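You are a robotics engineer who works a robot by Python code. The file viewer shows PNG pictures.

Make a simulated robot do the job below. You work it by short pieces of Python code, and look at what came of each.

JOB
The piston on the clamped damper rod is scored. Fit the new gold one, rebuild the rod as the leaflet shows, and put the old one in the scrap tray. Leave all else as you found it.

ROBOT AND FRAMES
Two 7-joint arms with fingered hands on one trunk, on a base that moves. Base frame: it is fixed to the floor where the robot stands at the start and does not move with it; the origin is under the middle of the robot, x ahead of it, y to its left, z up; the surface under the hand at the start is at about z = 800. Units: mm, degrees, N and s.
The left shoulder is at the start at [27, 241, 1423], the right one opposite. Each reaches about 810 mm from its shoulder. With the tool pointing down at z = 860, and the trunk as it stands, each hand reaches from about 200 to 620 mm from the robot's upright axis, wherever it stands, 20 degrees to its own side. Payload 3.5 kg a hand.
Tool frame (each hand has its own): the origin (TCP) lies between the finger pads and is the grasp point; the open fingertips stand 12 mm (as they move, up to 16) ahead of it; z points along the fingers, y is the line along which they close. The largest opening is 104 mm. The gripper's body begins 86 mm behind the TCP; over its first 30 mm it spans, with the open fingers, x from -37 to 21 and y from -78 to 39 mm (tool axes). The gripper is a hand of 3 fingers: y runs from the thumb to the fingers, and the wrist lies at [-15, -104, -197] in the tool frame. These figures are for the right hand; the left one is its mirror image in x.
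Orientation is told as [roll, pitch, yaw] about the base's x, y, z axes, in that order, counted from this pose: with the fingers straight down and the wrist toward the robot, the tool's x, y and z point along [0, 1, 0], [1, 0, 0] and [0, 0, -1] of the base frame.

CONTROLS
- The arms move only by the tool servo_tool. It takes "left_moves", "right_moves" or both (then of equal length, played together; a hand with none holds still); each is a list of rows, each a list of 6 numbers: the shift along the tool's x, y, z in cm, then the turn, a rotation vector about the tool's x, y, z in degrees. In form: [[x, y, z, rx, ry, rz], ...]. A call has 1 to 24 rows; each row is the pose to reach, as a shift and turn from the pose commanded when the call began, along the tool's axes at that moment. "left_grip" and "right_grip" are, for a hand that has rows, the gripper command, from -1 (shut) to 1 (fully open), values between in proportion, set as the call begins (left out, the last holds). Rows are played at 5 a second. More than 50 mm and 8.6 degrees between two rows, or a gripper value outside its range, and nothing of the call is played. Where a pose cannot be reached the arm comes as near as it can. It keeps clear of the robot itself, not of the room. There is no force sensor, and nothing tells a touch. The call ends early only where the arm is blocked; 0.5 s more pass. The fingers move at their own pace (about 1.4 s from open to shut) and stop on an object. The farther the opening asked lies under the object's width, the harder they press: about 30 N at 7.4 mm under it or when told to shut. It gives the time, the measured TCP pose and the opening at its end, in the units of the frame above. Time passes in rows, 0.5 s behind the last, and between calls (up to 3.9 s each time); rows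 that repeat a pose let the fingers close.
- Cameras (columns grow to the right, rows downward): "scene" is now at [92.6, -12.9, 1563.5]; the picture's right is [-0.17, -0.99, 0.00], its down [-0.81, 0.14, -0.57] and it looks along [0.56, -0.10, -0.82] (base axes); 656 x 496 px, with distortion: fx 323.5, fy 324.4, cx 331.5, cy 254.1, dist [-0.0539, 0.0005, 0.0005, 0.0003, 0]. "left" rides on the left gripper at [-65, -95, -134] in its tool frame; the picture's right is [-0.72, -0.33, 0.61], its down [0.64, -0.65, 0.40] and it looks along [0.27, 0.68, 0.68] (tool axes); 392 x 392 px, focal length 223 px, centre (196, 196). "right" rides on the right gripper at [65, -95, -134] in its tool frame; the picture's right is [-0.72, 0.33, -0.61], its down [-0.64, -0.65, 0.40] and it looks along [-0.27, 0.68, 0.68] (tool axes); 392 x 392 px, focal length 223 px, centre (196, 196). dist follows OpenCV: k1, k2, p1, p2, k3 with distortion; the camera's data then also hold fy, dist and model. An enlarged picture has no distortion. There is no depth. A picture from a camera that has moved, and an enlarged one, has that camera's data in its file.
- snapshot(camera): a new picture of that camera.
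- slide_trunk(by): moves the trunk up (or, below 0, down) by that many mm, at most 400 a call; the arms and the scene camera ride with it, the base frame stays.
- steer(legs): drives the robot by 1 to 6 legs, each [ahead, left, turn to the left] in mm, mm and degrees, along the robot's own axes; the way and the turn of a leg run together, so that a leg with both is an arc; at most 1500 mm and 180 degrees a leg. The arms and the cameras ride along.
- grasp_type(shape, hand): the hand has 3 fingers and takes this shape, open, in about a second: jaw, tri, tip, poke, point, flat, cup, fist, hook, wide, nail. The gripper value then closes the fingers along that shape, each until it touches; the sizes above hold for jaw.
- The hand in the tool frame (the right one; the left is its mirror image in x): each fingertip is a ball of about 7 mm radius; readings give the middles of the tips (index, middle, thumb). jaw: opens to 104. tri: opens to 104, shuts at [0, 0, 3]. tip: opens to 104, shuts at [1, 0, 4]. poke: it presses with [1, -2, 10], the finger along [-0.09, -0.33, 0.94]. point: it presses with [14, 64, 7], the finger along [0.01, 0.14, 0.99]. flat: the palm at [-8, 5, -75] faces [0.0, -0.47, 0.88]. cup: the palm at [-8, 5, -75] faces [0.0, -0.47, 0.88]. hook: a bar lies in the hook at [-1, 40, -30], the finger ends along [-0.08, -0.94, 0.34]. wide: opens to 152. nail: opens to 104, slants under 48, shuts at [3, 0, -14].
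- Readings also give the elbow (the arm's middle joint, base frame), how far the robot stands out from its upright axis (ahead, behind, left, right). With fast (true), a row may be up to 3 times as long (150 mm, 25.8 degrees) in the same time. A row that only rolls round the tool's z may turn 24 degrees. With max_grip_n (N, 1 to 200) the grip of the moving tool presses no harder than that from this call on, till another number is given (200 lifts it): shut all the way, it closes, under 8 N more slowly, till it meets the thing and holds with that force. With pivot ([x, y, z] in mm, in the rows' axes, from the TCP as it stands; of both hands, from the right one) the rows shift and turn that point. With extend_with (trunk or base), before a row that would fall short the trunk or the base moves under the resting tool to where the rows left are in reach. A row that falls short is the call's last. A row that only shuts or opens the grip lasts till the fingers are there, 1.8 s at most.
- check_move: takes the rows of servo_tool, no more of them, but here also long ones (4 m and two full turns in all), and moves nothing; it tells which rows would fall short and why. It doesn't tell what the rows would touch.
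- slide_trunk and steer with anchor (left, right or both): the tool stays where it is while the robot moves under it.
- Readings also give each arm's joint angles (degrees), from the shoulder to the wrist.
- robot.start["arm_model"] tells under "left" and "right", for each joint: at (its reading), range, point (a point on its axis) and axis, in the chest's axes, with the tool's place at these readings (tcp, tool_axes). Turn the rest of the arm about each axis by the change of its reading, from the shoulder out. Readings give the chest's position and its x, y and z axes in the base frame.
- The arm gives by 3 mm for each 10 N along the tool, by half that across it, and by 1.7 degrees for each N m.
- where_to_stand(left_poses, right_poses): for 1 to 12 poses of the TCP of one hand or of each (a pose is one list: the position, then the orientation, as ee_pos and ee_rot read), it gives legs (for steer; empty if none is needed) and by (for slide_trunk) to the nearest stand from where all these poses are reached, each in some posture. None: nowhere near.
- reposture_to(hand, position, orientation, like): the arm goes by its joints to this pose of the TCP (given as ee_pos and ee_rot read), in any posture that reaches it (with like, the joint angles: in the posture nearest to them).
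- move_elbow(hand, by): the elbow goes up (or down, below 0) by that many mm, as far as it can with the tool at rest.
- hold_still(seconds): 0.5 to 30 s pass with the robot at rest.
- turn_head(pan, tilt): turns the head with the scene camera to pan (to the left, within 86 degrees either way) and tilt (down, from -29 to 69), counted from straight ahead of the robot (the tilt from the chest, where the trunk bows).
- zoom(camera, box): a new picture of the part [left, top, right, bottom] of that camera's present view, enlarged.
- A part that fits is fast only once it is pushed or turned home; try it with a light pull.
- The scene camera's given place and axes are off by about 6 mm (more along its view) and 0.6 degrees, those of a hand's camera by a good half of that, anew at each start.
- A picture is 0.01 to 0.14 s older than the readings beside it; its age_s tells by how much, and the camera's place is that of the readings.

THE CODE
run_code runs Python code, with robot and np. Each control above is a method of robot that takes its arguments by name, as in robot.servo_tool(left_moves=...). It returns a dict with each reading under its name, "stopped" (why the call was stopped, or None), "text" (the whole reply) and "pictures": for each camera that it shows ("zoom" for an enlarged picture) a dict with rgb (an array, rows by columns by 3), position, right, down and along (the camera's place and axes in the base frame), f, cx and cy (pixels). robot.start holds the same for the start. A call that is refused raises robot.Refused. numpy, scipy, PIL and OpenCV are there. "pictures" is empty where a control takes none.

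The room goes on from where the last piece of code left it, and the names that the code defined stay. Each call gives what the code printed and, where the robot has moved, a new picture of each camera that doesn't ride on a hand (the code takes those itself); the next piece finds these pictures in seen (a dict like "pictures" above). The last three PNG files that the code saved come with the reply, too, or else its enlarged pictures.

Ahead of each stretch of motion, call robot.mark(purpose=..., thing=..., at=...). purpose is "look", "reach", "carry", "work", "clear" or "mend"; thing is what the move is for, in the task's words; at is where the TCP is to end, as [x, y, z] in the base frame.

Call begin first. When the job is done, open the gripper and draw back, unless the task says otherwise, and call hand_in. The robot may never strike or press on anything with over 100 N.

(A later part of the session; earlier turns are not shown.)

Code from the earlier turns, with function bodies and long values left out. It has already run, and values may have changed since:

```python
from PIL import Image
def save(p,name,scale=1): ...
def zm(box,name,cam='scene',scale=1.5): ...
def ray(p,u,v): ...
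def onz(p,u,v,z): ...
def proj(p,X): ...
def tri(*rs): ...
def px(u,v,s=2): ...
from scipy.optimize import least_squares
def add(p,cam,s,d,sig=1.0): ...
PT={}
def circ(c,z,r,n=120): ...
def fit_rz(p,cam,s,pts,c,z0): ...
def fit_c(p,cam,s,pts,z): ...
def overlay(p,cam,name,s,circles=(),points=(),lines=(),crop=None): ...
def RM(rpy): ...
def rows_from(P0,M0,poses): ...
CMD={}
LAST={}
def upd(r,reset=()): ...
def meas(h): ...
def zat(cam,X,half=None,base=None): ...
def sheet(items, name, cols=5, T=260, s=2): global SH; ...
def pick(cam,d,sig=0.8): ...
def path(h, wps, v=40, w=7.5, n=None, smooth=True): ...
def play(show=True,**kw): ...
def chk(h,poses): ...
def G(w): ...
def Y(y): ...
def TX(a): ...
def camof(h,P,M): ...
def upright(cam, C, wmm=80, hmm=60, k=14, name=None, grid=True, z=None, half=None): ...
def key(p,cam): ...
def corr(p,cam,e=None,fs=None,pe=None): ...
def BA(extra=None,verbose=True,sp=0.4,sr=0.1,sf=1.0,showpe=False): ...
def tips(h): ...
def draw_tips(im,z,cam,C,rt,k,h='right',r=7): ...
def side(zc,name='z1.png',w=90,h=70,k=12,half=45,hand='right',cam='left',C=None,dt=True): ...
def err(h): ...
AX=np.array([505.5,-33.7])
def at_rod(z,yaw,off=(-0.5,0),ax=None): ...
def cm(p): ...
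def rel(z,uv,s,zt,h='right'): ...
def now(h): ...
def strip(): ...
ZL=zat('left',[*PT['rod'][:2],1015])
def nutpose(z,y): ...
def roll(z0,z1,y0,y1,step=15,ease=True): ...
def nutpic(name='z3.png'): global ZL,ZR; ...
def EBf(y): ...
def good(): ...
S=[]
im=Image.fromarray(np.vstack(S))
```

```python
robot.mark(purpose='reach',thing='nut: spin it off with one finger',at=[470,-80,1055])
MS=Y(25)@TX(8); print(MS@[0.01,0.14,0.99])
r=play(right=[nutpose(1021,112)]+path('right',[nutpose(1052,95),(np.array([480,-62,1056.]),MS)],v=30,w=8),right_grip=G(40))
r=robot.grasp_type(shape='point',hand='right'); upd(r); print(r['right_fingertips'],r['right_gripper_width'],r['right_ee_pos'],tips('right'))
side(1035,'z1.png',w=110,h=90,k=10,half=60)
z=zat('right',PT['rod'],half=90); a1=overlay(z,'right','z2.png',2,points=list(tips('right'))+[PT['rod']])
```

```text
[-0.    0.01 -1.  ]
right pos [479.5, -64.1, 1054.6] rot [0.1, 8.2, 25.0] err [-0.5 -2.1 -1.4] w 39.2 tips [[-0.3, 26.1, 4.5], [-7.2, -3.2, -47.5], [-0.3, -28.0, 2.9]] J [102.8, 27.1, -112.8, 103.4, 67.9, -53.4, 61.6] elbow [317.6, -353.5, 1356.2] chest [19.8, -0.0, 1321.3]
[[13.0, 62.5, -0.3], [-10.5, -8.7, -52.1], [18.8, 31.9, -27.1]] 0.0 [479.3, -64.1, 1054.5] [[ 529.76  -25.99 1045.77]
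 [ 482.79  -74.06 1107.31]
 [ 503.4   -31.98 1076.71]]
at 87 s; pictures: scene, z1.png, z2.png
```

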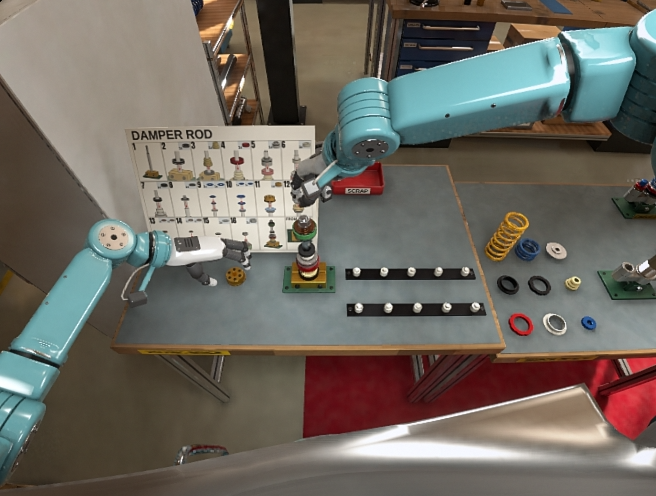

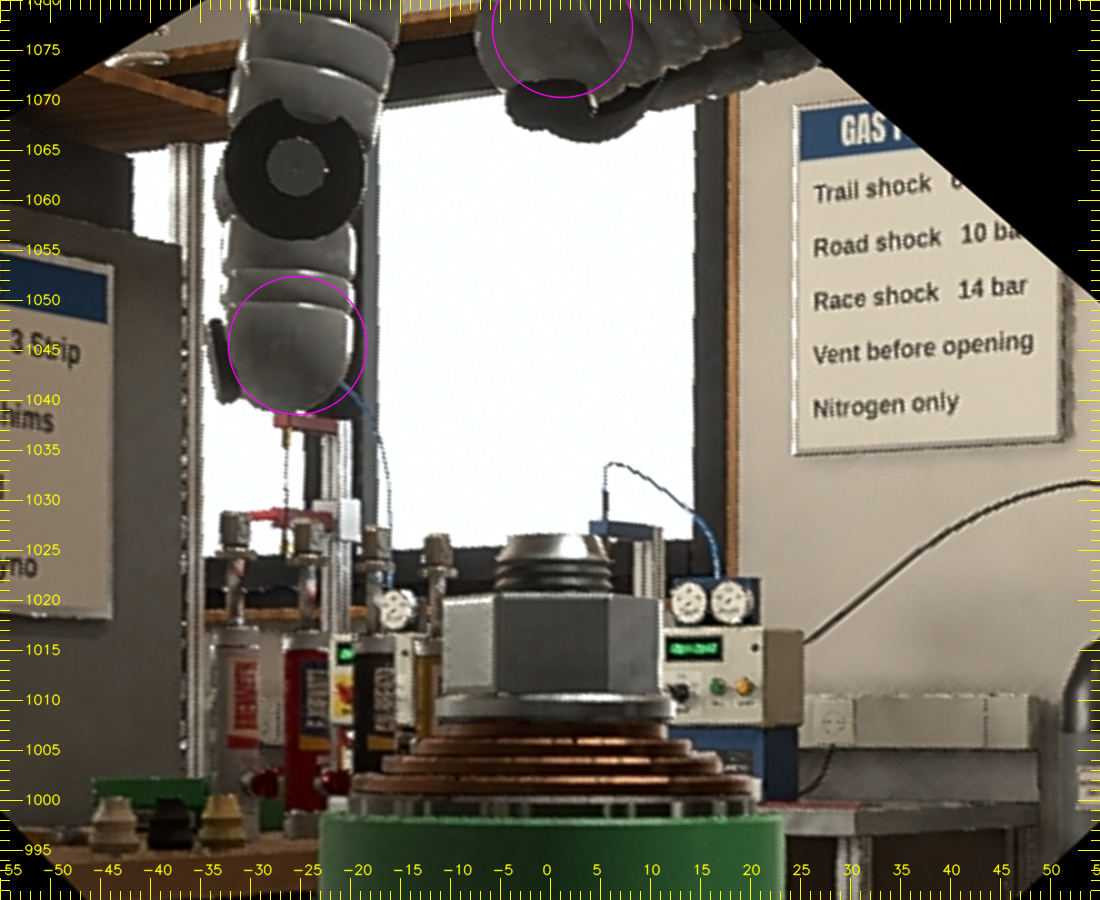

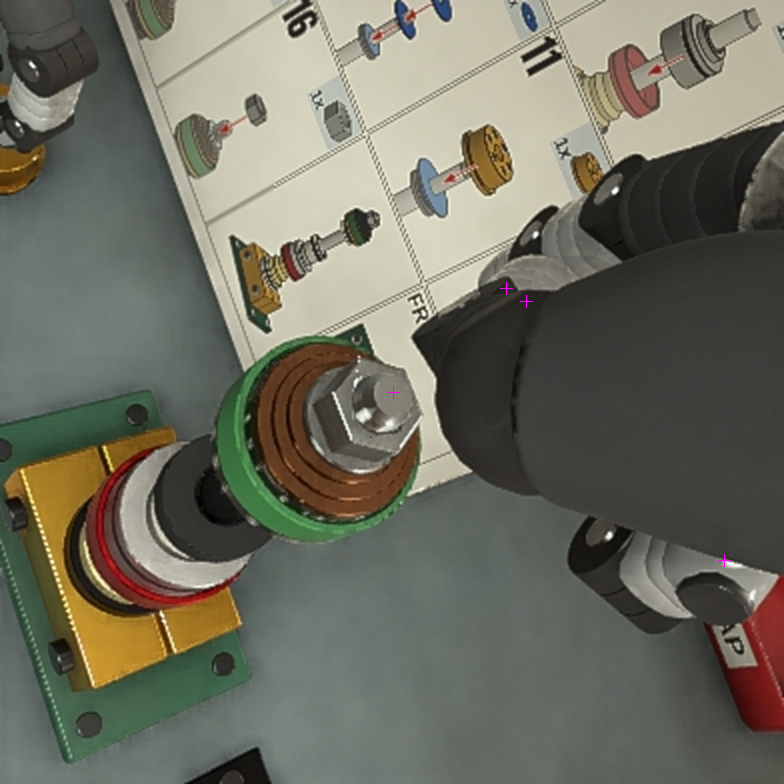

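```python
FT=np.array([13.2,63.8,-0.3]); ES=np.array([-0.6,-1.8,-1.4])
def fing(a,R,z): return (np.array([AX[0]+R*np.cos(np.radians(a)),AX[1]+R*np.sin(np.radians(a)),z])-MS@FT-ES,MS)
robot.mark(purpose='work',thing='nut: spin it off with one finger',at=list(fing(20,11.5,1019)[0]))
ps=[fing(17,24,1040),fing(17,22,1028),fing(18,21,1020),fing(22,19,1018.8),fing(35,15,1018.8),fing(55,12.5,1018.8)]+[fing(55+22.5*i,11.5,1018.8+0.05*i) for i in range(1,16)]
ANG=55+22.5*15
r=play(right=ps); print(tips('right')[0]-[*AX,0])
def nutside(name='z1.png',zc=1018):
    global ZL
    ZL=zat('left',[*PT['rod'][:2],zc]); im=upright('left',[*PT['rod'][:2],zc],56,40,18,z=ZL)[0]
    if name: Image.fromarray(im).save(name)
    return im
nutside()
```

```text
right pos [465.6, -66.8, 1028.4] rot [0.0, 8.0, 25.0] err [ 1.52 -2.4  -1.13] w 0.0 tips [[13.2, 64.8, -0.5], [-9.9, -7.1, -57.7], [17.8, 30.3, -27.4]] J [99.4, 27.7, -114.0, 106.2, 61.2, -53.3, 66.7] elbow [317.1, -356.7, 1341.3] chest [18.8, -0.7, 1324.6]
[  12.74    6.01 1019.88]
at 92 s; pictures: scene, z1.png
```

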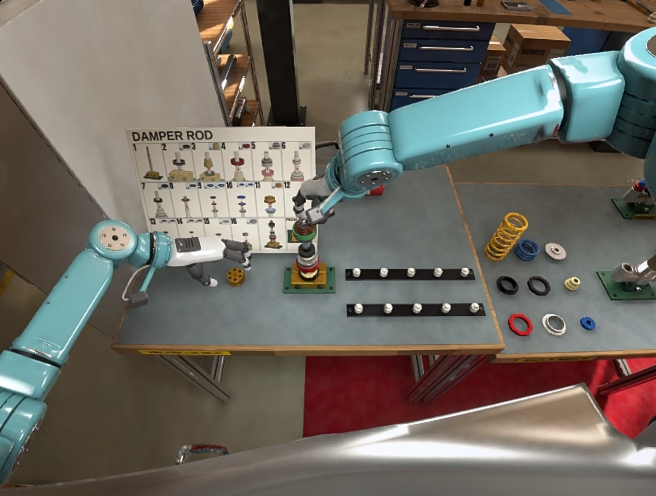

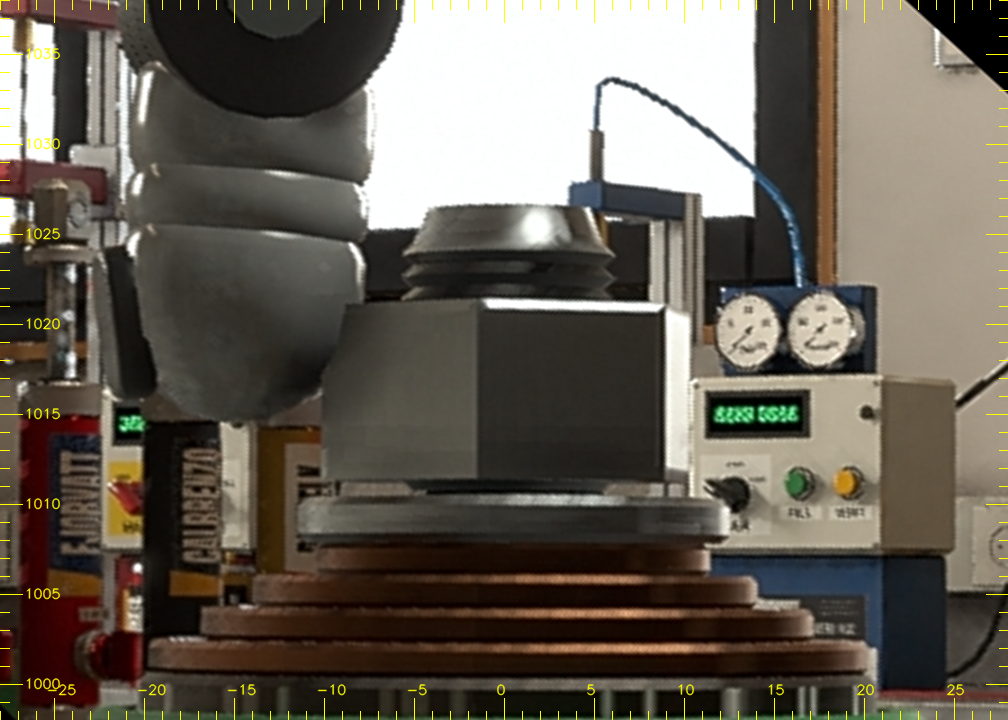

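```python
def spin(turns,z0,z1,R=11.5,step=30,sg=1):
    global ANG
    n=int(round(turns*360/step)); ps=[fing(ANG+sg*step*i,R,z0+(z1-z0)*i/n) for i in range(1,n+1)]; ANG+=sg*step*n
    r=play(right=ps); print('finger',tips('right')[0]-[*AX,0]); return r
r=spin(2,1018,1019.3); nutside()
```

```text
right pos [464.0, -64.4, 1028.9] rot [0.0, 8.2, 25.0] err [-0.08  0.   -0.38] w 0.0 tips [[16.2, 67.0, -1.8], [-9.9, -7.1, -57.7], [17.8, 30.3, -27.4]] J [99.0, 27.4, -114.1, 105.8, 61.0, -53.2, 66.7] elbow [317.5, -358.0, 1344.4] chest [18.3, 0.7, 1325.4]
finger [  11.99   12.12 1021.13]
at 97 s; pictures: scene, z1.png
```

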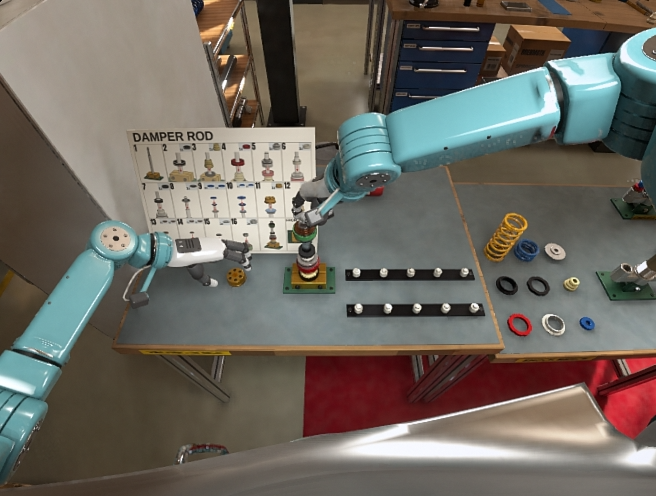

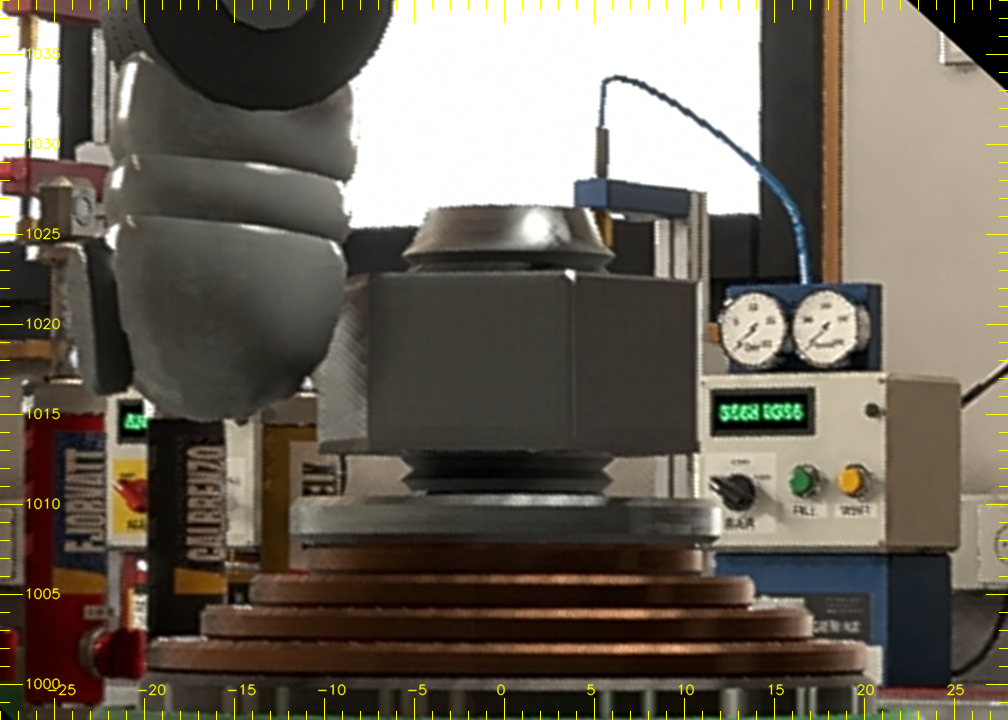

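```python
r=spin(2,1018.6,1019.6); a=nutside(None,1020)
r=spin(2,1019.6,1021); b=nutside(None,1020)
Image.fromarray(np.vstack([a[100:-100],b[100:-100]])).save('z1.png')
```

```text
right pos [465.2, -65.3, 1028.9] rot [0.0, 8.2, 25.0] err [ 1.12 -0.9  -0.68] w 0.0 tips [[15.5, 64.5, -2.2], [-9.9, -7.1, -57.7], [17.8, 30.3, -27.4]] J [100.7, 27.1, -115.5, 106.0, 62.0, -52.2, 67.1] elbow [317.0, -355.0, 1346.5] chest [20.2, 0.5, 1322.2]
finger [  11.29    9.56 1021.88]
right pos [464.8, -65.8, 1029.1] rot [0.0, 8.2, 25.0] err [ 0.72 -1.4  -1.88] w 0.0 tips [[15.4, 65.8, -1.3], [-9.9, -7.1, -57.7], [17.8, 30.3, -27.4]] J [101.4, 27.1, -115.6, 106.4, 62.4, -52.2, 67.3] elbow [318.1, -358.4, 1348.6] chest [19.9, 0.4, 1320.7]
finger [  11.99    9.46 1021.  ]
at 108 s; pictures: scene, z1.png
```

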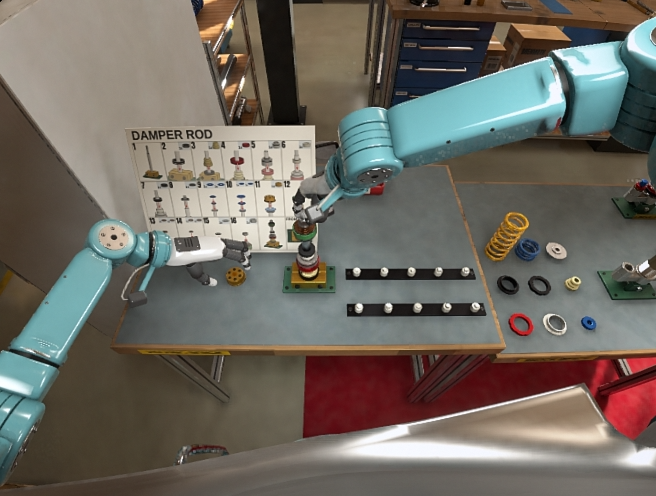

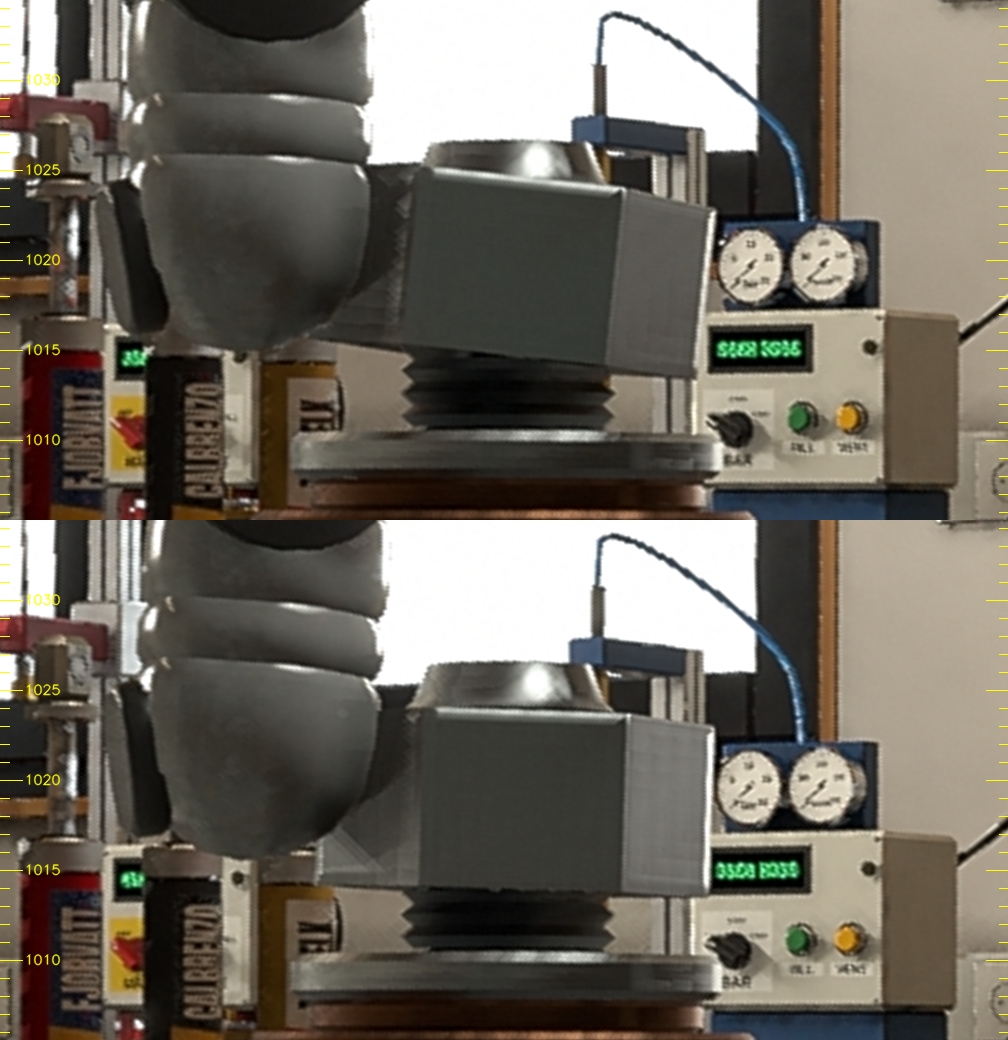

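```python
robot.mark(purpose='reach',thing='nut',at=[505.5,-33.7,1023])
OFF=(0.3,-0.7)
r=play(right=[fing(ANG,17,1021),fing(ANG,23,1024)]+[fing(ANG,26,1036)])
r=play(right=path('right',[(np.array([490,-55,1056.]),Y(38)@TX(5)),nutpose(1056,57)],v=20))
r=robot.grasp_type(shape='tip',hand='right'); upd(r)
r=play(right=path('right',[nutpose(1023.5,57)],v=10),right_grip=G(32))
nutpic()
```

```text
right pos [476.8, -57.6, 1044.9] rot [0.0, 8.2, 25.0] err [ 0.49 -0.99 -1.08] w 95.9 tips [[14.1, 62.3, 0.0], [-9.9, -7.1, -57.7], [17.8, 30.3, -27.4]] J [102.3, 25.4, -114.1, 103.0, 66.3, -52.6, 63.9] elbow [320.8, -349.3, 1354.5] chest [19.7, 0.3, 1320.7]
right pos [507.0, -34.0, 1055.1] rot [0.1, -0.1, 56.9] err [ 1.46 -1.03 -1.5 ] w 95.9 tips [[14.1, 62.3, 0.0], [-9.9, -7.1, -57.7], [17.8, 30.3, -27.4]] J [99.0, 27.1, -111.5, 92.5, 87.7, -34.5, 11.3] elbow [322.0, -351.5, 1339.8] chest [19.0, -0.1, 1322.6]
right pos [506.7, -33.4, 1023.4] rot [0.1, 0.1, 56.8] err [ 1.16 -0.43 -0.7 ] w 33.2 tips [[-0.7, 21.5, 3.3], [-9.0, -4.1, -46.6], [0.2, -24.5, 2.9]] J [95.3, 26.1, -112.5, 90.7, 84.1, -32.0, 12.3] elbow [318.0, -351.4, 1323.5] chest [18.9, -0.1, 1322.6]
at 113 s; pictures: scene, z3.png
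```

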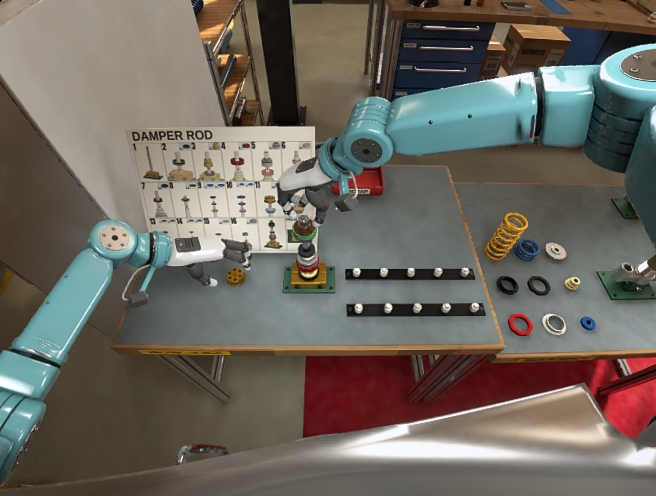

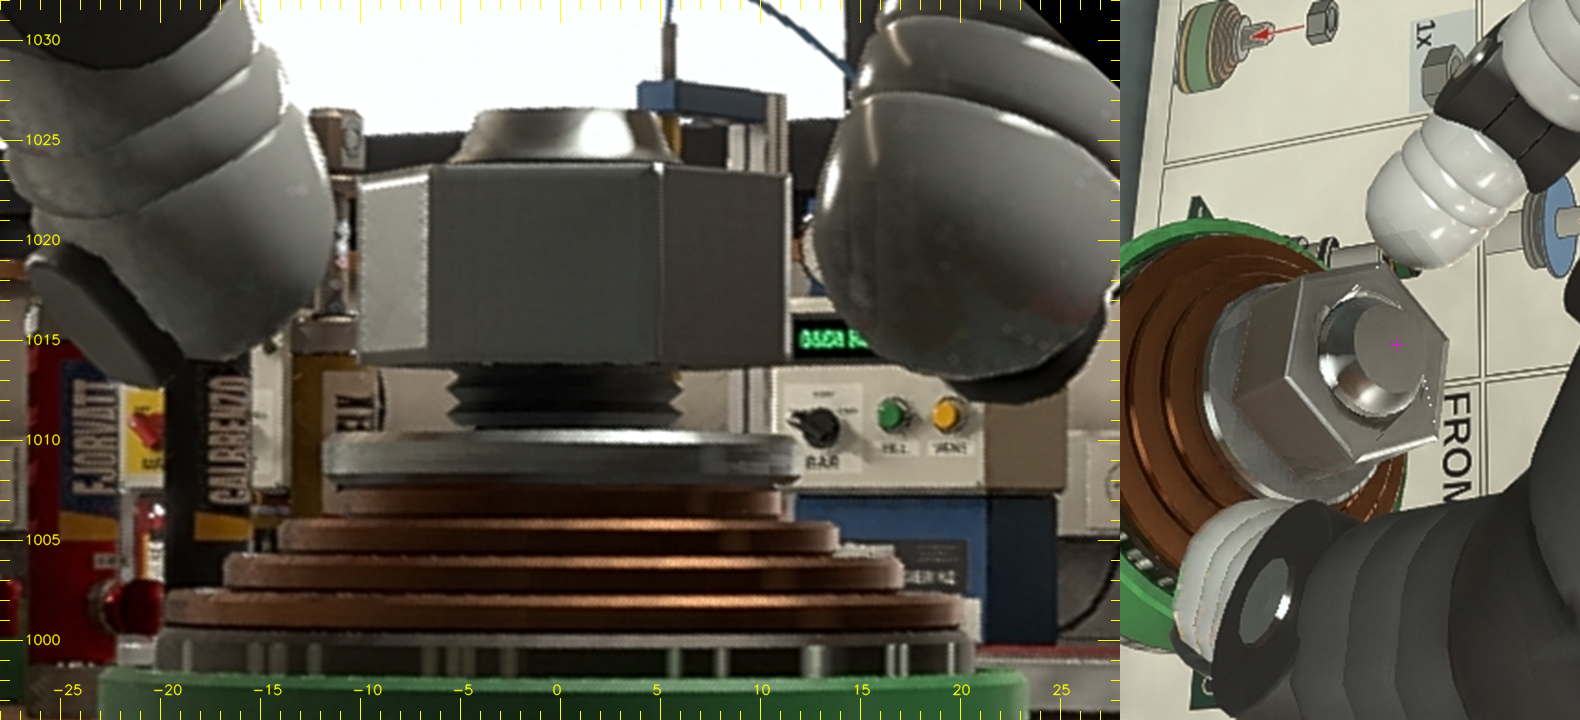

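```python
robot.mark(purpose='carry',thing='nut',at=[505.5,-33.7,1050])
p0=nutpose(1022.5,53); p0=(p0[0]+[-0.4,0,0],p0[1])
r=play(right=[p0]*7,right_grip=-1,max_grip_n=5)
a=nutside(None,1022)
r=play(right=path('right',[(p0[0]+[0,0,26],p0[1])],v=6))
ZL=zat('left',[*PT['rod'][:2],1040],half=40); b=upright('left',[*PT['rod'][:2],1040],56,40,18,z=ZL)[0]
Image.fromarray(np.vstack([a[60:-60],b])).save('z1.png')
ZR=zat('right',now('right')[0],half=50); a1=overlay(ZR,'right','z2.png',2.5,points=[PT['rod']])
```

```text
right pos [503.8, -33.5, 1024.1] rot [0.1, 0.1, 53.0] err [-1.38 -0.49  1.01] w 15.8 tips [[-0.3, 14.7, 4.2], [-8.0, -4.2, -54.0], [0.4, -15.7, 2.8]] J [96.2, 25.6, -114.4, 92.3, 78.1, -31.4, 22.2] elbow [324.3, -348.3, 1327.5] chest [19.3, 1.5, 1325.6]
right pos [504.8, -35.3, 1047.3] rot [0.1, 0.1, 53.0] err [-0.38 -2.29 -1.79] w 15.8 tips [[-0.3, 14.7, 4.2], [-8.0, -2.2, -57.5], [0.4, -15.7, 2.8]] J [98.6, 26.6, -112.8, 93.7, 80.9, -33.9, 20.8] elbow [322.0, -352.4, 1342.4] chest [19.3, 1.3, 1325.6]
at 116 s; pictures: scene, z1.png, z2.png
```

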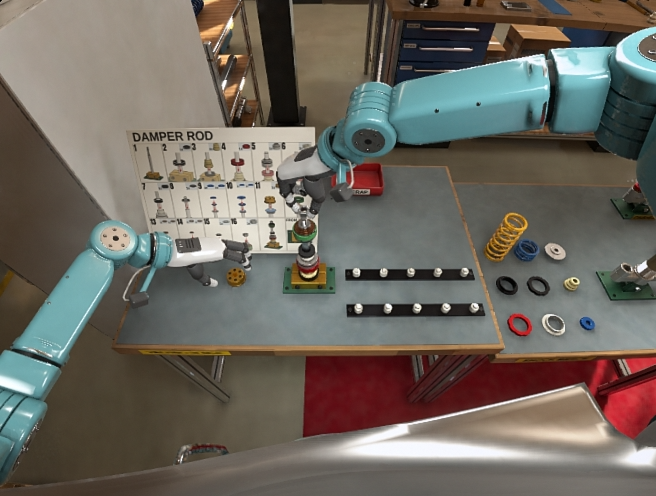

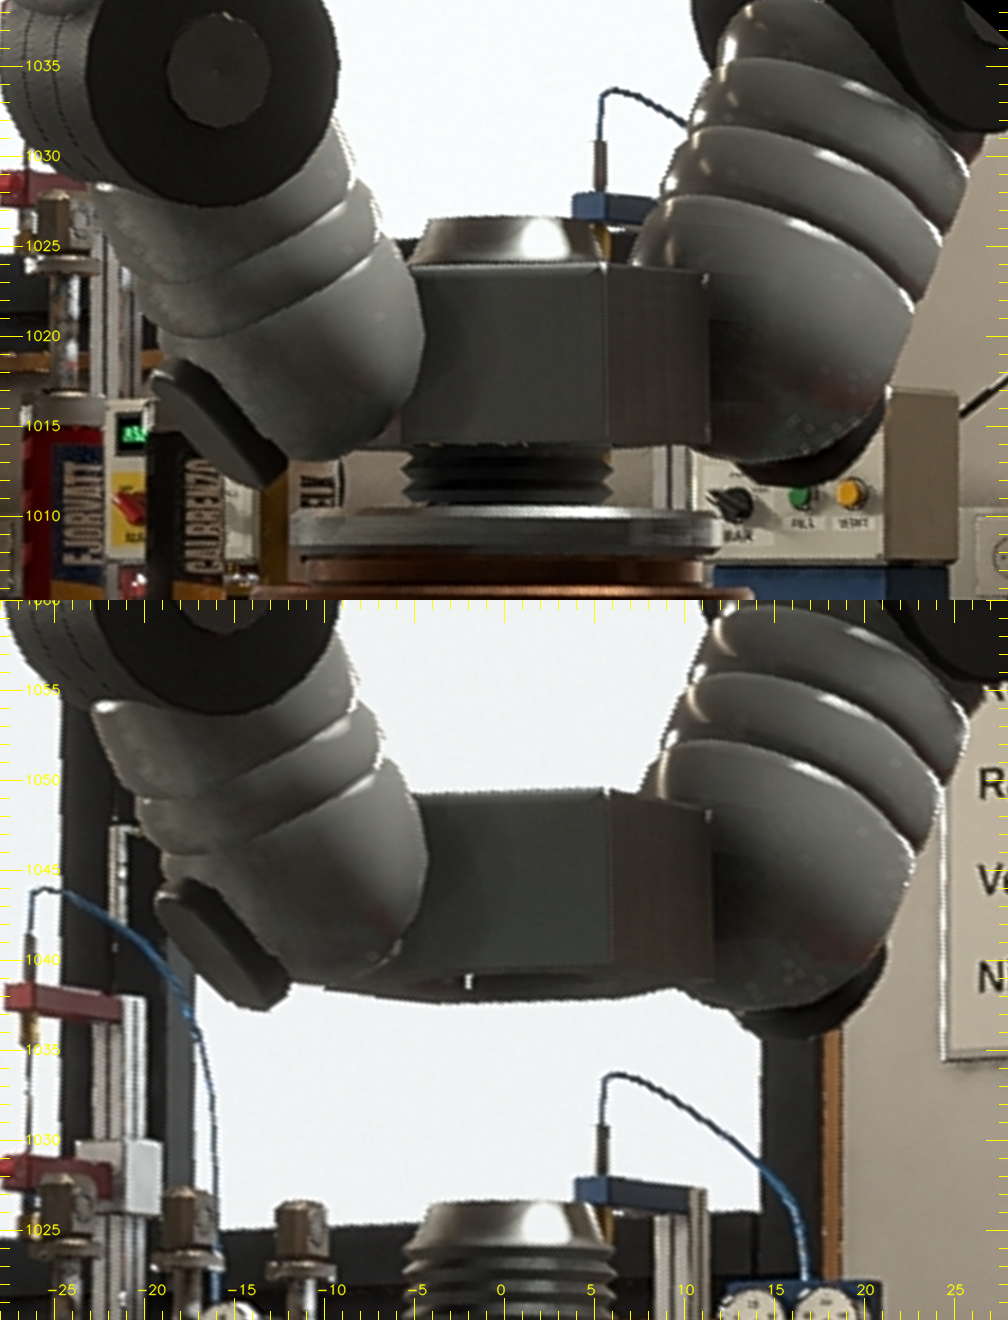

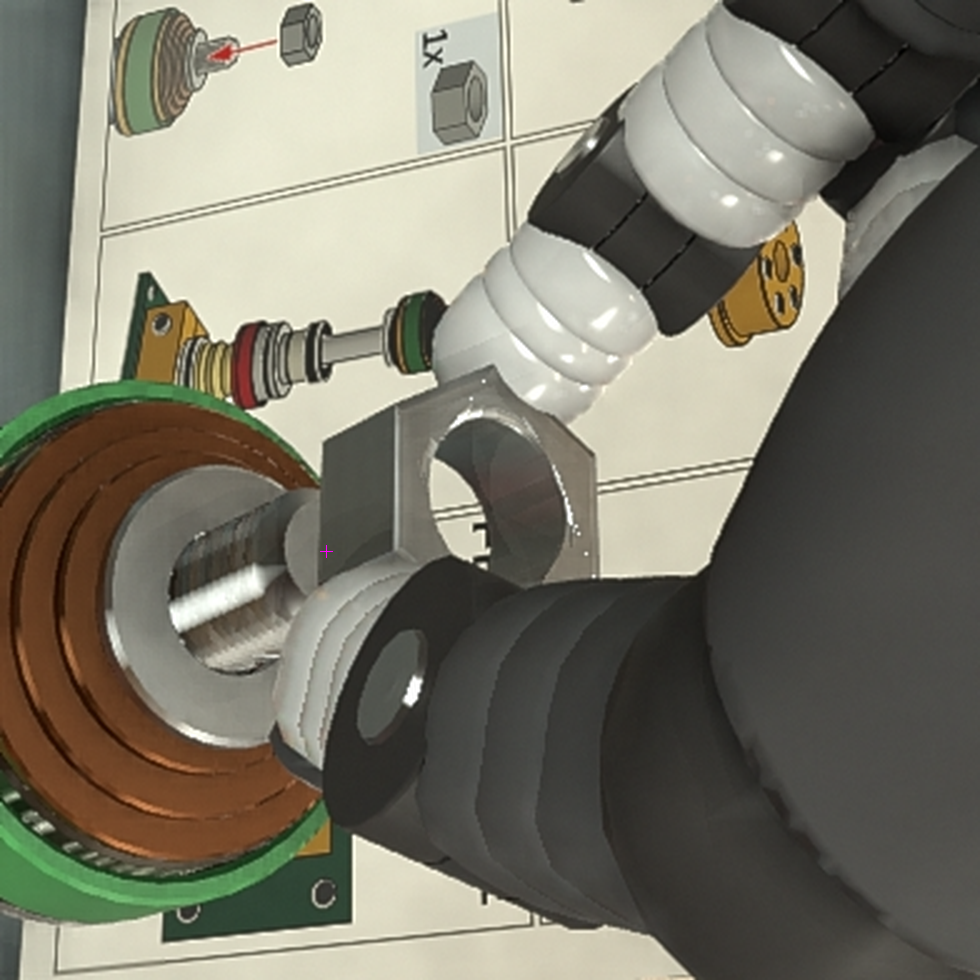

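```python
ZN=ZR; NUTP=(CMD['right'][0].copy(),CMD['right'][1])
def tool_cam(z,h):
    # the same picture with its camera placed in the tool frame (free of reading noise)
    c=camof(h,np.zeros(3),np.eye(3)); q=dict(z); q.update({k:c[k] for k in('position','right','down','along')})
    return corr(q,h,pe=np.zeros(6))
def tool_pt(z,uv,s,zt,h='right'): return onz(tool_cam(z,h),*px(*uv,s),zt)
V=[(398,406),(494,366),(596,454),(398,549)]
for zt in (-2,-1,0):
    P=np.array([tool_pt(ZN,uv,2.5,zt) for uv in V]); print(zt,P[:,:2].round(1).tolist(),np.linalg.norm(P[2]-P[3]),(P[2]+P[3])/2)
F2=PT['F2']
robot.mark(purpose='carry',thing='nut to a peg',at=[*F2[:2],829])
M=Y(53); tgt=np.array([*F2[:2],846])-M@[0.3,-0.7,0]-[0.5,-0.8,0]
r=play(right=path('right',[([499,-130,1025],M),([490,-205,900],M),(tgt,M)],v=32))
ZR=zat('right',now('right')[0]-[0,0,10],half=50); a1=overlay(ZR,'right','z2.png',2.5,points=[F2])
ZSc=zat('scene',F2+[0,0,8],half=27); overlay(ZSc,'scene','z3.png',1.6,points=[F2]);
```

```text
-2 [[10.4, -0.5], [4.8, 7.6], [-6.0, 7.2], [5.8, -9.9]] 20.738915570812352 [-0.12 -1.33 -2.  ]
-1 [[10.0, 0.1], [4.4, 8.4], [-6.5, 8.0], [5.3, -9.3]] 20.904198108960546 [-0.61 -0.65 -1.  ]
0 [[9.6, 0.8], [3.9, 9.1], [-7.1, 8.7], [4.9, -8.6]] 21.06948064710876 [-1.1   0.03 -0.  ]
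right pos [490.2, -211.8, 843.7] rot [0.2, 0.1, 53.0] err [ 0.36 -1.22 -2.3 ] w 15.9 tips [[-0.3, 14.7, 4.2], [-8.0, -2.2, -57.5], [1.6, -15.8, 2.4]] J [68.7, 41.9, -108.4, 75.1, 105.1, -18.1, -35.6] elbow [254.4, -422.0, 1215.3] chest [19.3, 0.3, 1323.8]
at 119 s; pictures: scene, z2.png, z3.png
```

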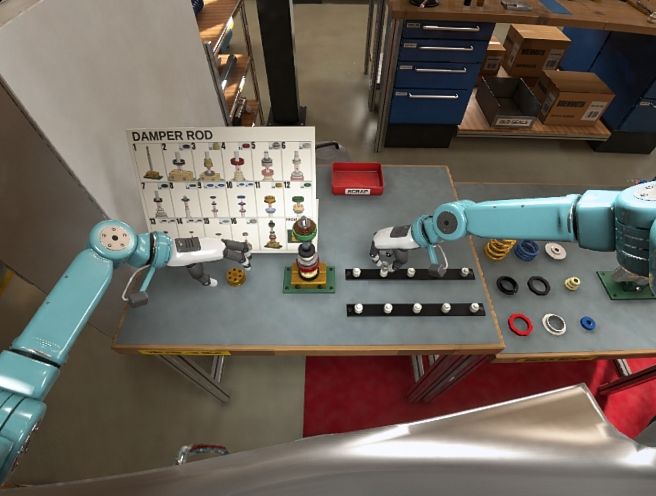

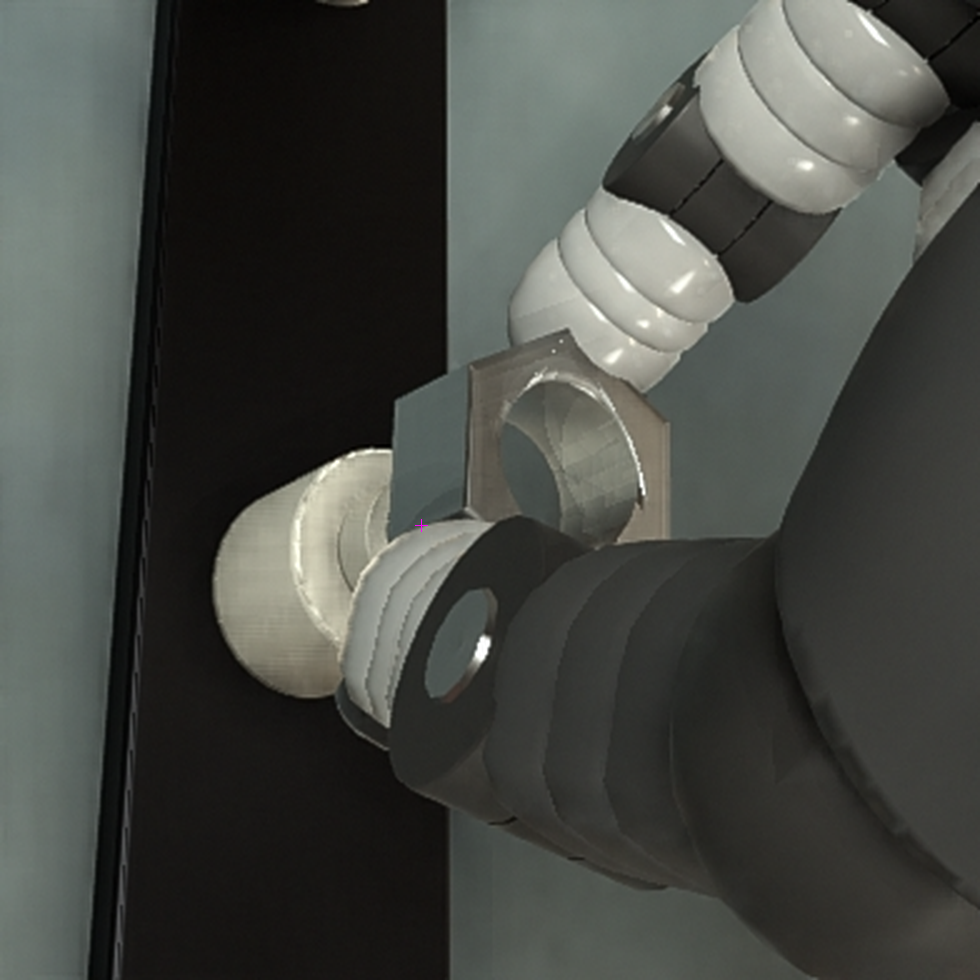

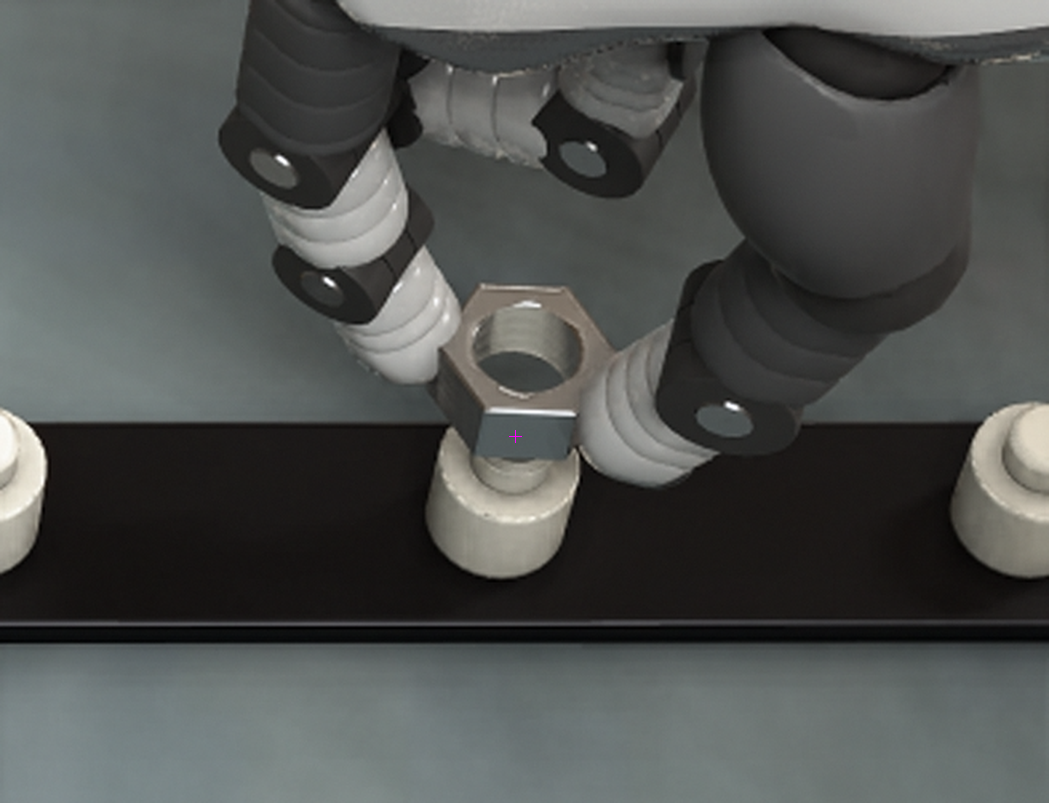

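```python
def fit_circles(z,cam,s,groups,x0,q=None):
    # groups: list of (points, dz, r) on one axis; returns the axis' x,y for the given top height x0[2]
    q=q or corr(z,cam)
    def f(x): return [np.hypot(*(onz(q,*px(u,v,s),x0[2]+dz)[:2]-x))-r for pts,dz,r in groups for u,v in pts]
    so=least_squares(f,x0[:2]); return np.array([*so.x,x0[2]]),so.fun
pr_,res=fit_circles(ZR,'right',2.5,[([(291,545),(312,485),(370,448),(305,606),(340,646)],-6.3,9),([(214,580),(235,517),(300,697),(240,660)],-17.5,9)],F2); print(pr_-F2,res)
ps_,res=fit_circles(ZSc,'scene',1.6,[([(437,465),(579,470),(508,524),(460,506),(560,505)],-6.3,9),([(427,517),(498,577),(450,560),(545,562)],-17.5,9)],F2); print(ps_-F2,res)
o1,d1=ray(corr(ZR,'right'),*px(571,462,2.5)); o2,d2=ray(corr(ZSc,'scene'),*px(528,349,1.6))
X,res=tri((o1-(pr_-F2),d1),(o2-(ps_-F2),d2)); print('nut top rel. to pin top',X-F2,res)
for zz in (843,844,845,846): print(zz,onz(corr(ZR,'right'),*px(571,462,2.5),zz)-pr_,onz(corr(ZSc,'scene'),*px(528,349,1.6),zz)-ps_)
print(CMD['right'][0]-F2)
```

```text
[ 0.33 -1.08  0.  ] [-0.32 -0.45  0.01 -0.34 -0.5   0.54  0.34  0.17  0.52]
[-0.08  0.06  0.  ] [-0.28 -0.17 -0.31 -0.17 -0.63 -0.39  0.49  0.41  0.16]
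nut top rel. to pin top [ 0.35  1.01 19.39] [0.01356230594723139, 0.01356230594722801]
843 [ 1.93  1.51 17.36] [ 1.6   0.36 17.36]
844 [ 1.14  1.26 18.36] [ 0.99  0.67 18.36]
845 [ 0.35  1.01 19.36] [ 0.38  0.99 19.36]
846 [-0.43  0.77 20.36] [-0.23  1.3  20.36]
[ 0.16  1.18 20.36]
at 119 s; pictures: none, as the robot has not moved
```

```python
P,M=CMD['right']; Pn=P+[-0.35,-1.0,0]
r=play(right=path('right',[(Pn+[0,0,-7],M),(Pn+[0,0,-15.8],M)],v=4))
NUT_DOWN=CMD['right']
z=zat('scene',F2,half=27); a=overlay(z,'scene',None,1.2)
robot.mark(purpose='clear',thing='nut',at=list(Pn+[0,0,20]))
r=play(right=[CMD['right']]*2+path('right',[(Pn+[0,0,25],M)],v=18),right_grip=G(40))
z=zat('scene',F2,half=27); b=overlay(z,'scene',None,1.2); Image.fromarray(np.hstack([a,b])).save('z1.png')
```

```text
right pos [490.4, -212.3, 828.3] rot [0.1, 0.1, 53.0] err [ 0.91 -0.72 -1.9 ] w 15.9 tips [[-0.3, 14.7, 4.2], [-8.0, -2.2, -57.5], [1.6, -15.8, 2.4]] J [65.6, 40.9, -105.8, 72.2, 106.9, -18.4, -39.7] elbow [254.8, -418.1, 1203.6] chest [19.2, 0.3, 1323.8]
right pos [489.3, -213.9, 869.7] rot [0.1, 0.1, 53.0] err [-0.19 -2.32 -1.3 ] w 39.7 tips [[-0.2, 27.1, 4.3], [-8.7, -3.9, -47.1], [-0.8, -28.1, 2.8]] J [74.6, 44.6, -112.5, 81.0, 102.0, -18.2, -29.3] elbow [258.6, -433.1, 1238.6] chest [19.2, 0.2, 1323.4]
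at 123 s; pictures: scene, z1.png
```

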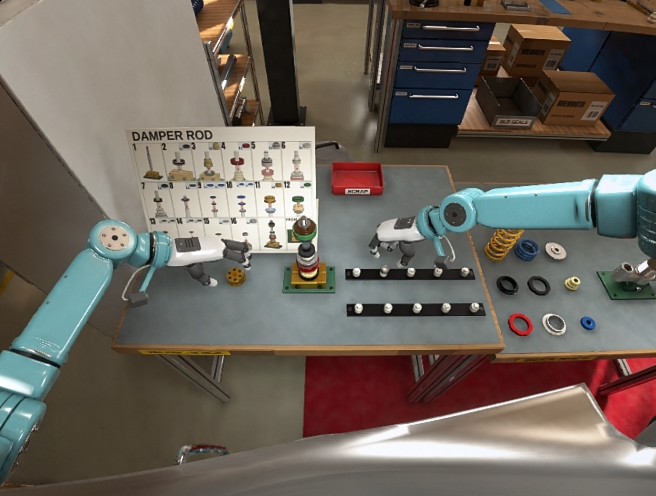

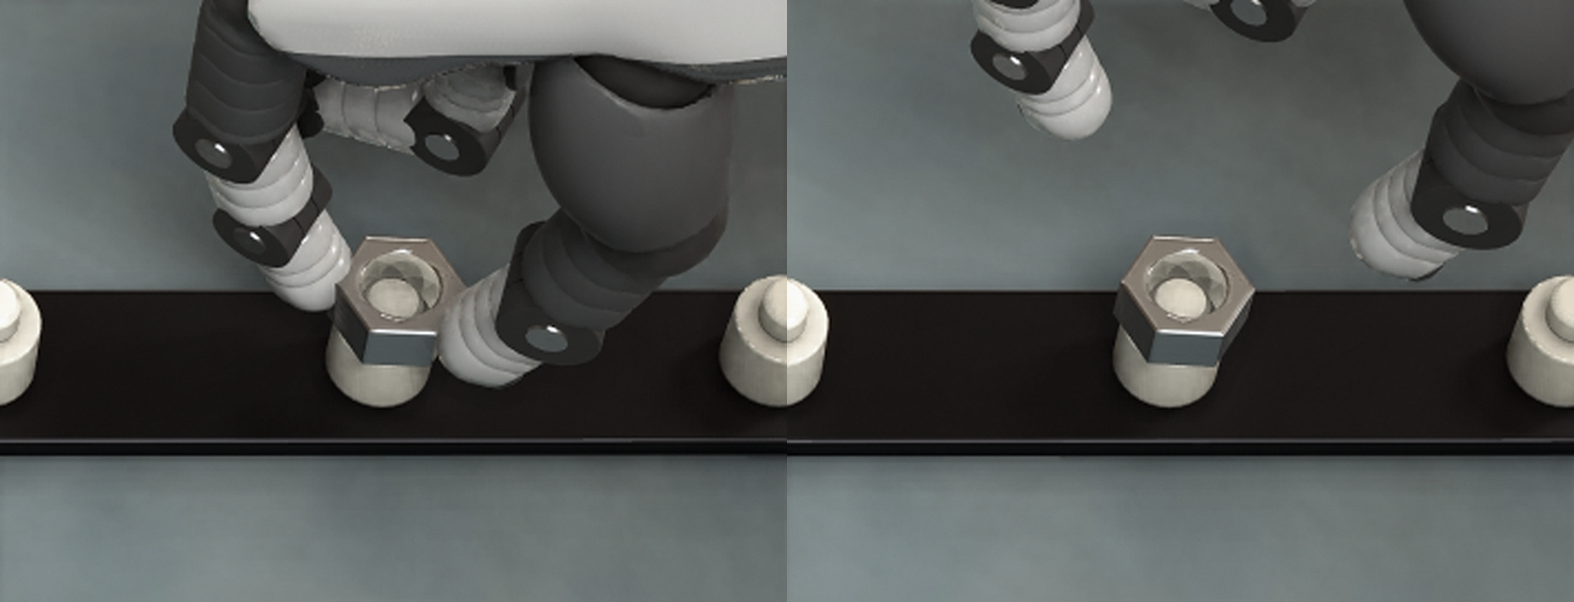

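```python
robot.mark(purpose='reach',thing='washer and brown shims',at=[505.5,-33.7,1030])
r=robot.grasp_type(shape='nail',hand='right'); upd(r); print(r['right_fingertips'],r['right_gripper_width'])
OFF=(0.5,-0.5)
r=play(right=path('right',[([495,-180,980],Y(42)),([503,-90,1055],Y(27)),nutpose(1040,21)],v=36),right_grip=G(42))
side(1030,'z1.png',w=90,h=70,k=13,half=48)
ZR=zat('right',now('right')[0],half=65); a1=overlay(ZR,'right','z2.png',2.5,points=[PT['rod']])
```

```text
[[1.0, 58.6, 3.8], [-8.7, -3.9, -47.1], [0.1, -58.1, 2.6]] 98.7
right pos [505.6, -34.3, 1037.7] rot [-0.1, 0.2, 21.3] err [-0.07 -0.67 -2.84] w 42.7 tips [[0.8, 28.9, -14.5], [-8.7, -3.9, -47.1], [1.1, -29.1, -15.3]] J [92.9, 24.3, -106.2, 100.7, 50.7, -57.1, 71.0] elbow [323.9, -342.6, 1315.8] chest [19.1, 0.1, 1324.1]
at 127 s; pictures: scene, z1.png, z2.png
```

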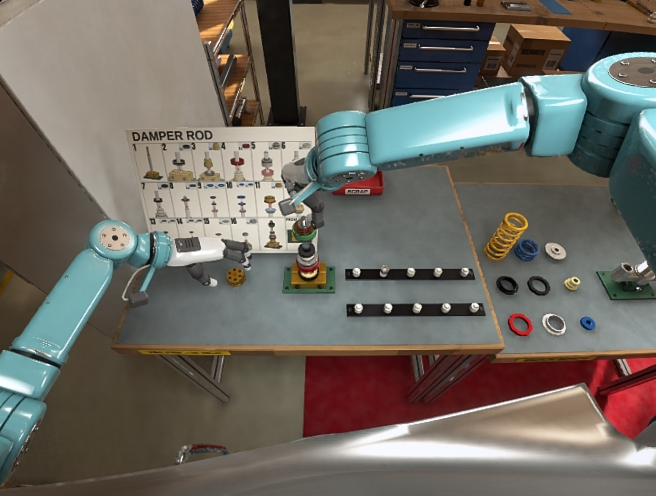

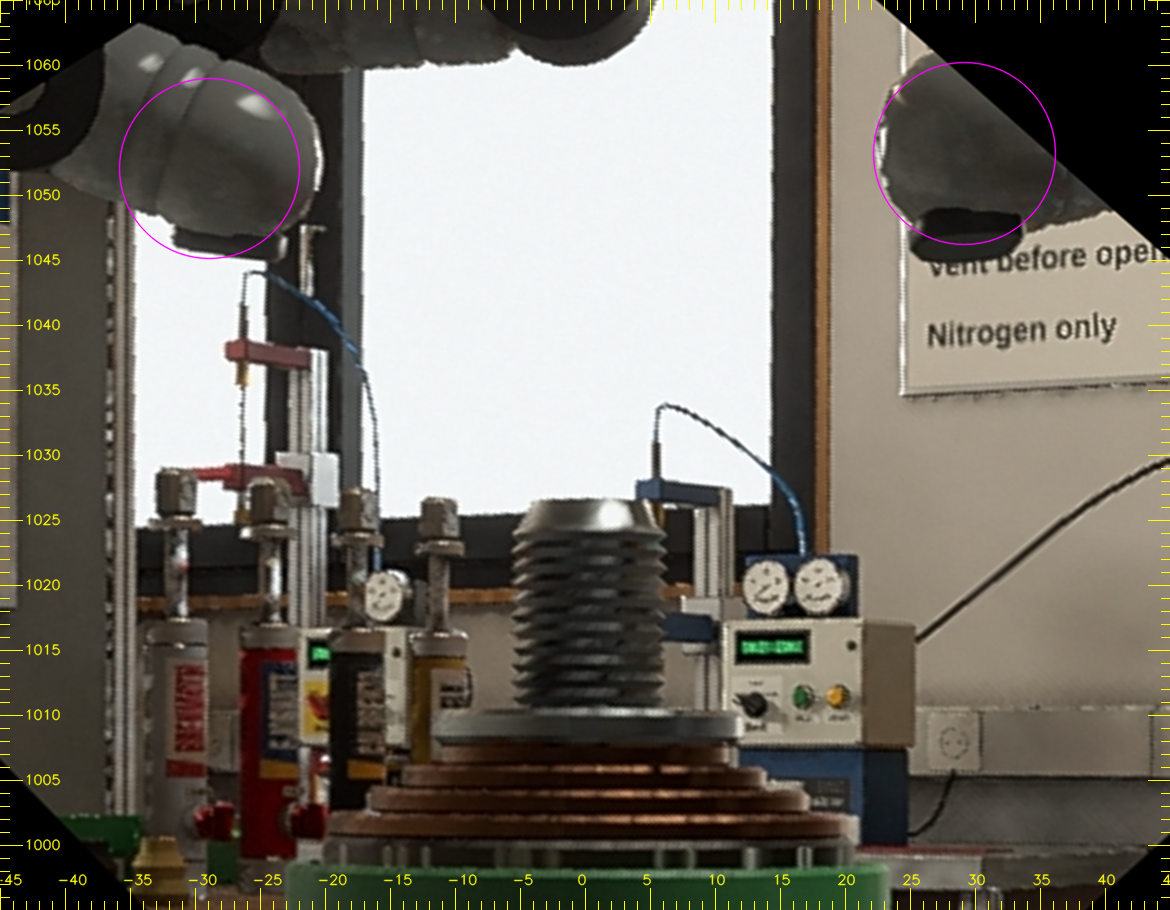

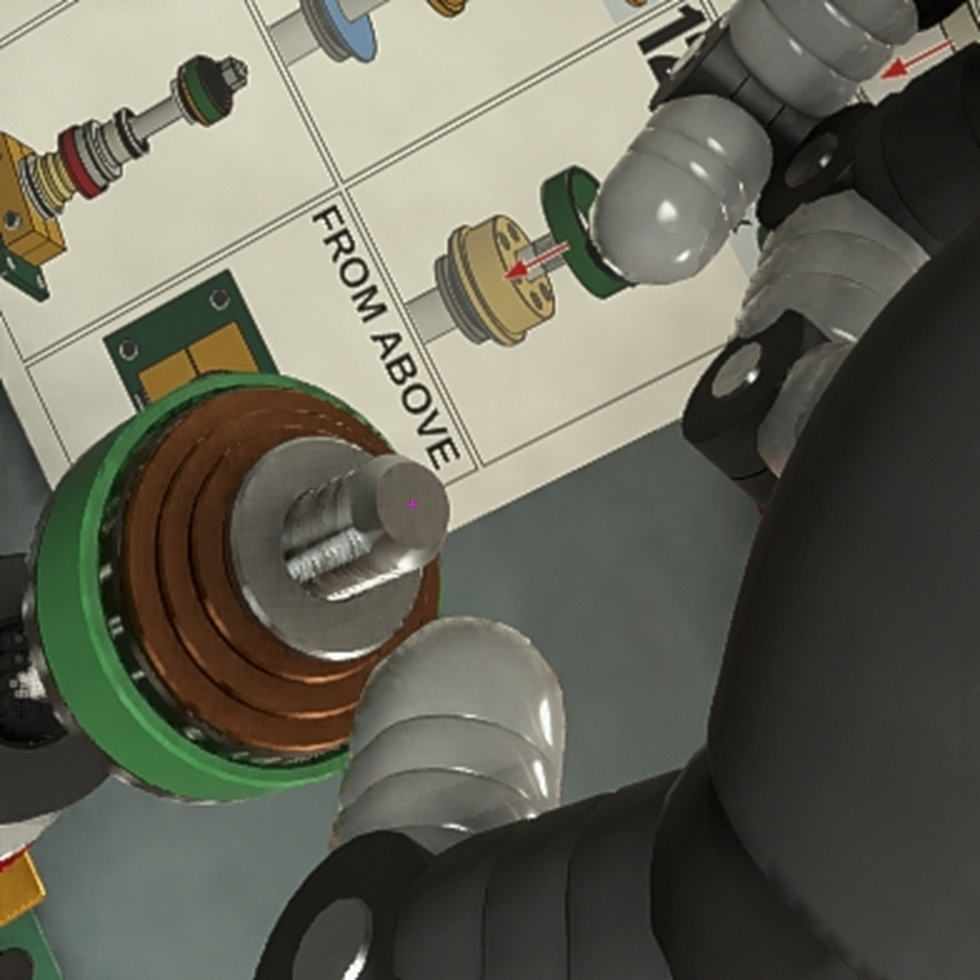

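```python
side(1058,'z1.png',w=100,h=50,k=13,half=52,dt=False)
P,M=CMD['right']
for zt in (-31,-29,-27): print(zt,tool_pt(ZR,(738,368),2.5,zt))
print('rod in tool',[tool_pt(ZR,(412,505),2.5,zt) for zt in (10.6,11.6,12.6)])
zi=zat('left',P+M@[1,26,-10],half=33); zt_=zat('left',P+M@[1,-26,-10],half=33)
a=upright('left',np.array([*(P+M@[1,26,0])[:2],1050]),30,26,26,z=zi)[0]; b=upright('left',np.array([*(P+M@[1,-26,0])[:2],1050]),30,26,26,z=zt_)[0]
Image.fromarray(np.hstack([a,b])).save('z2.png')
z=zat('scene',P+[0,0,15],half=35); save(z,'z3.png',1.6)
```

```text
-31 [ -2.11   4.51 -31.  ]
-29 [ -3.43   6.39 -29.  ]
-27 [ -4.75   8.27 -27.  ]
rod in tool [array([ 2.29,  0.09, 10.6 ]), array([ 1.86,  0.71, 11.6 ]), array([ 1.43,  1.34, 12.6 ])]
at 127 s; pictures: z1.png, z2.png, z3.png
```

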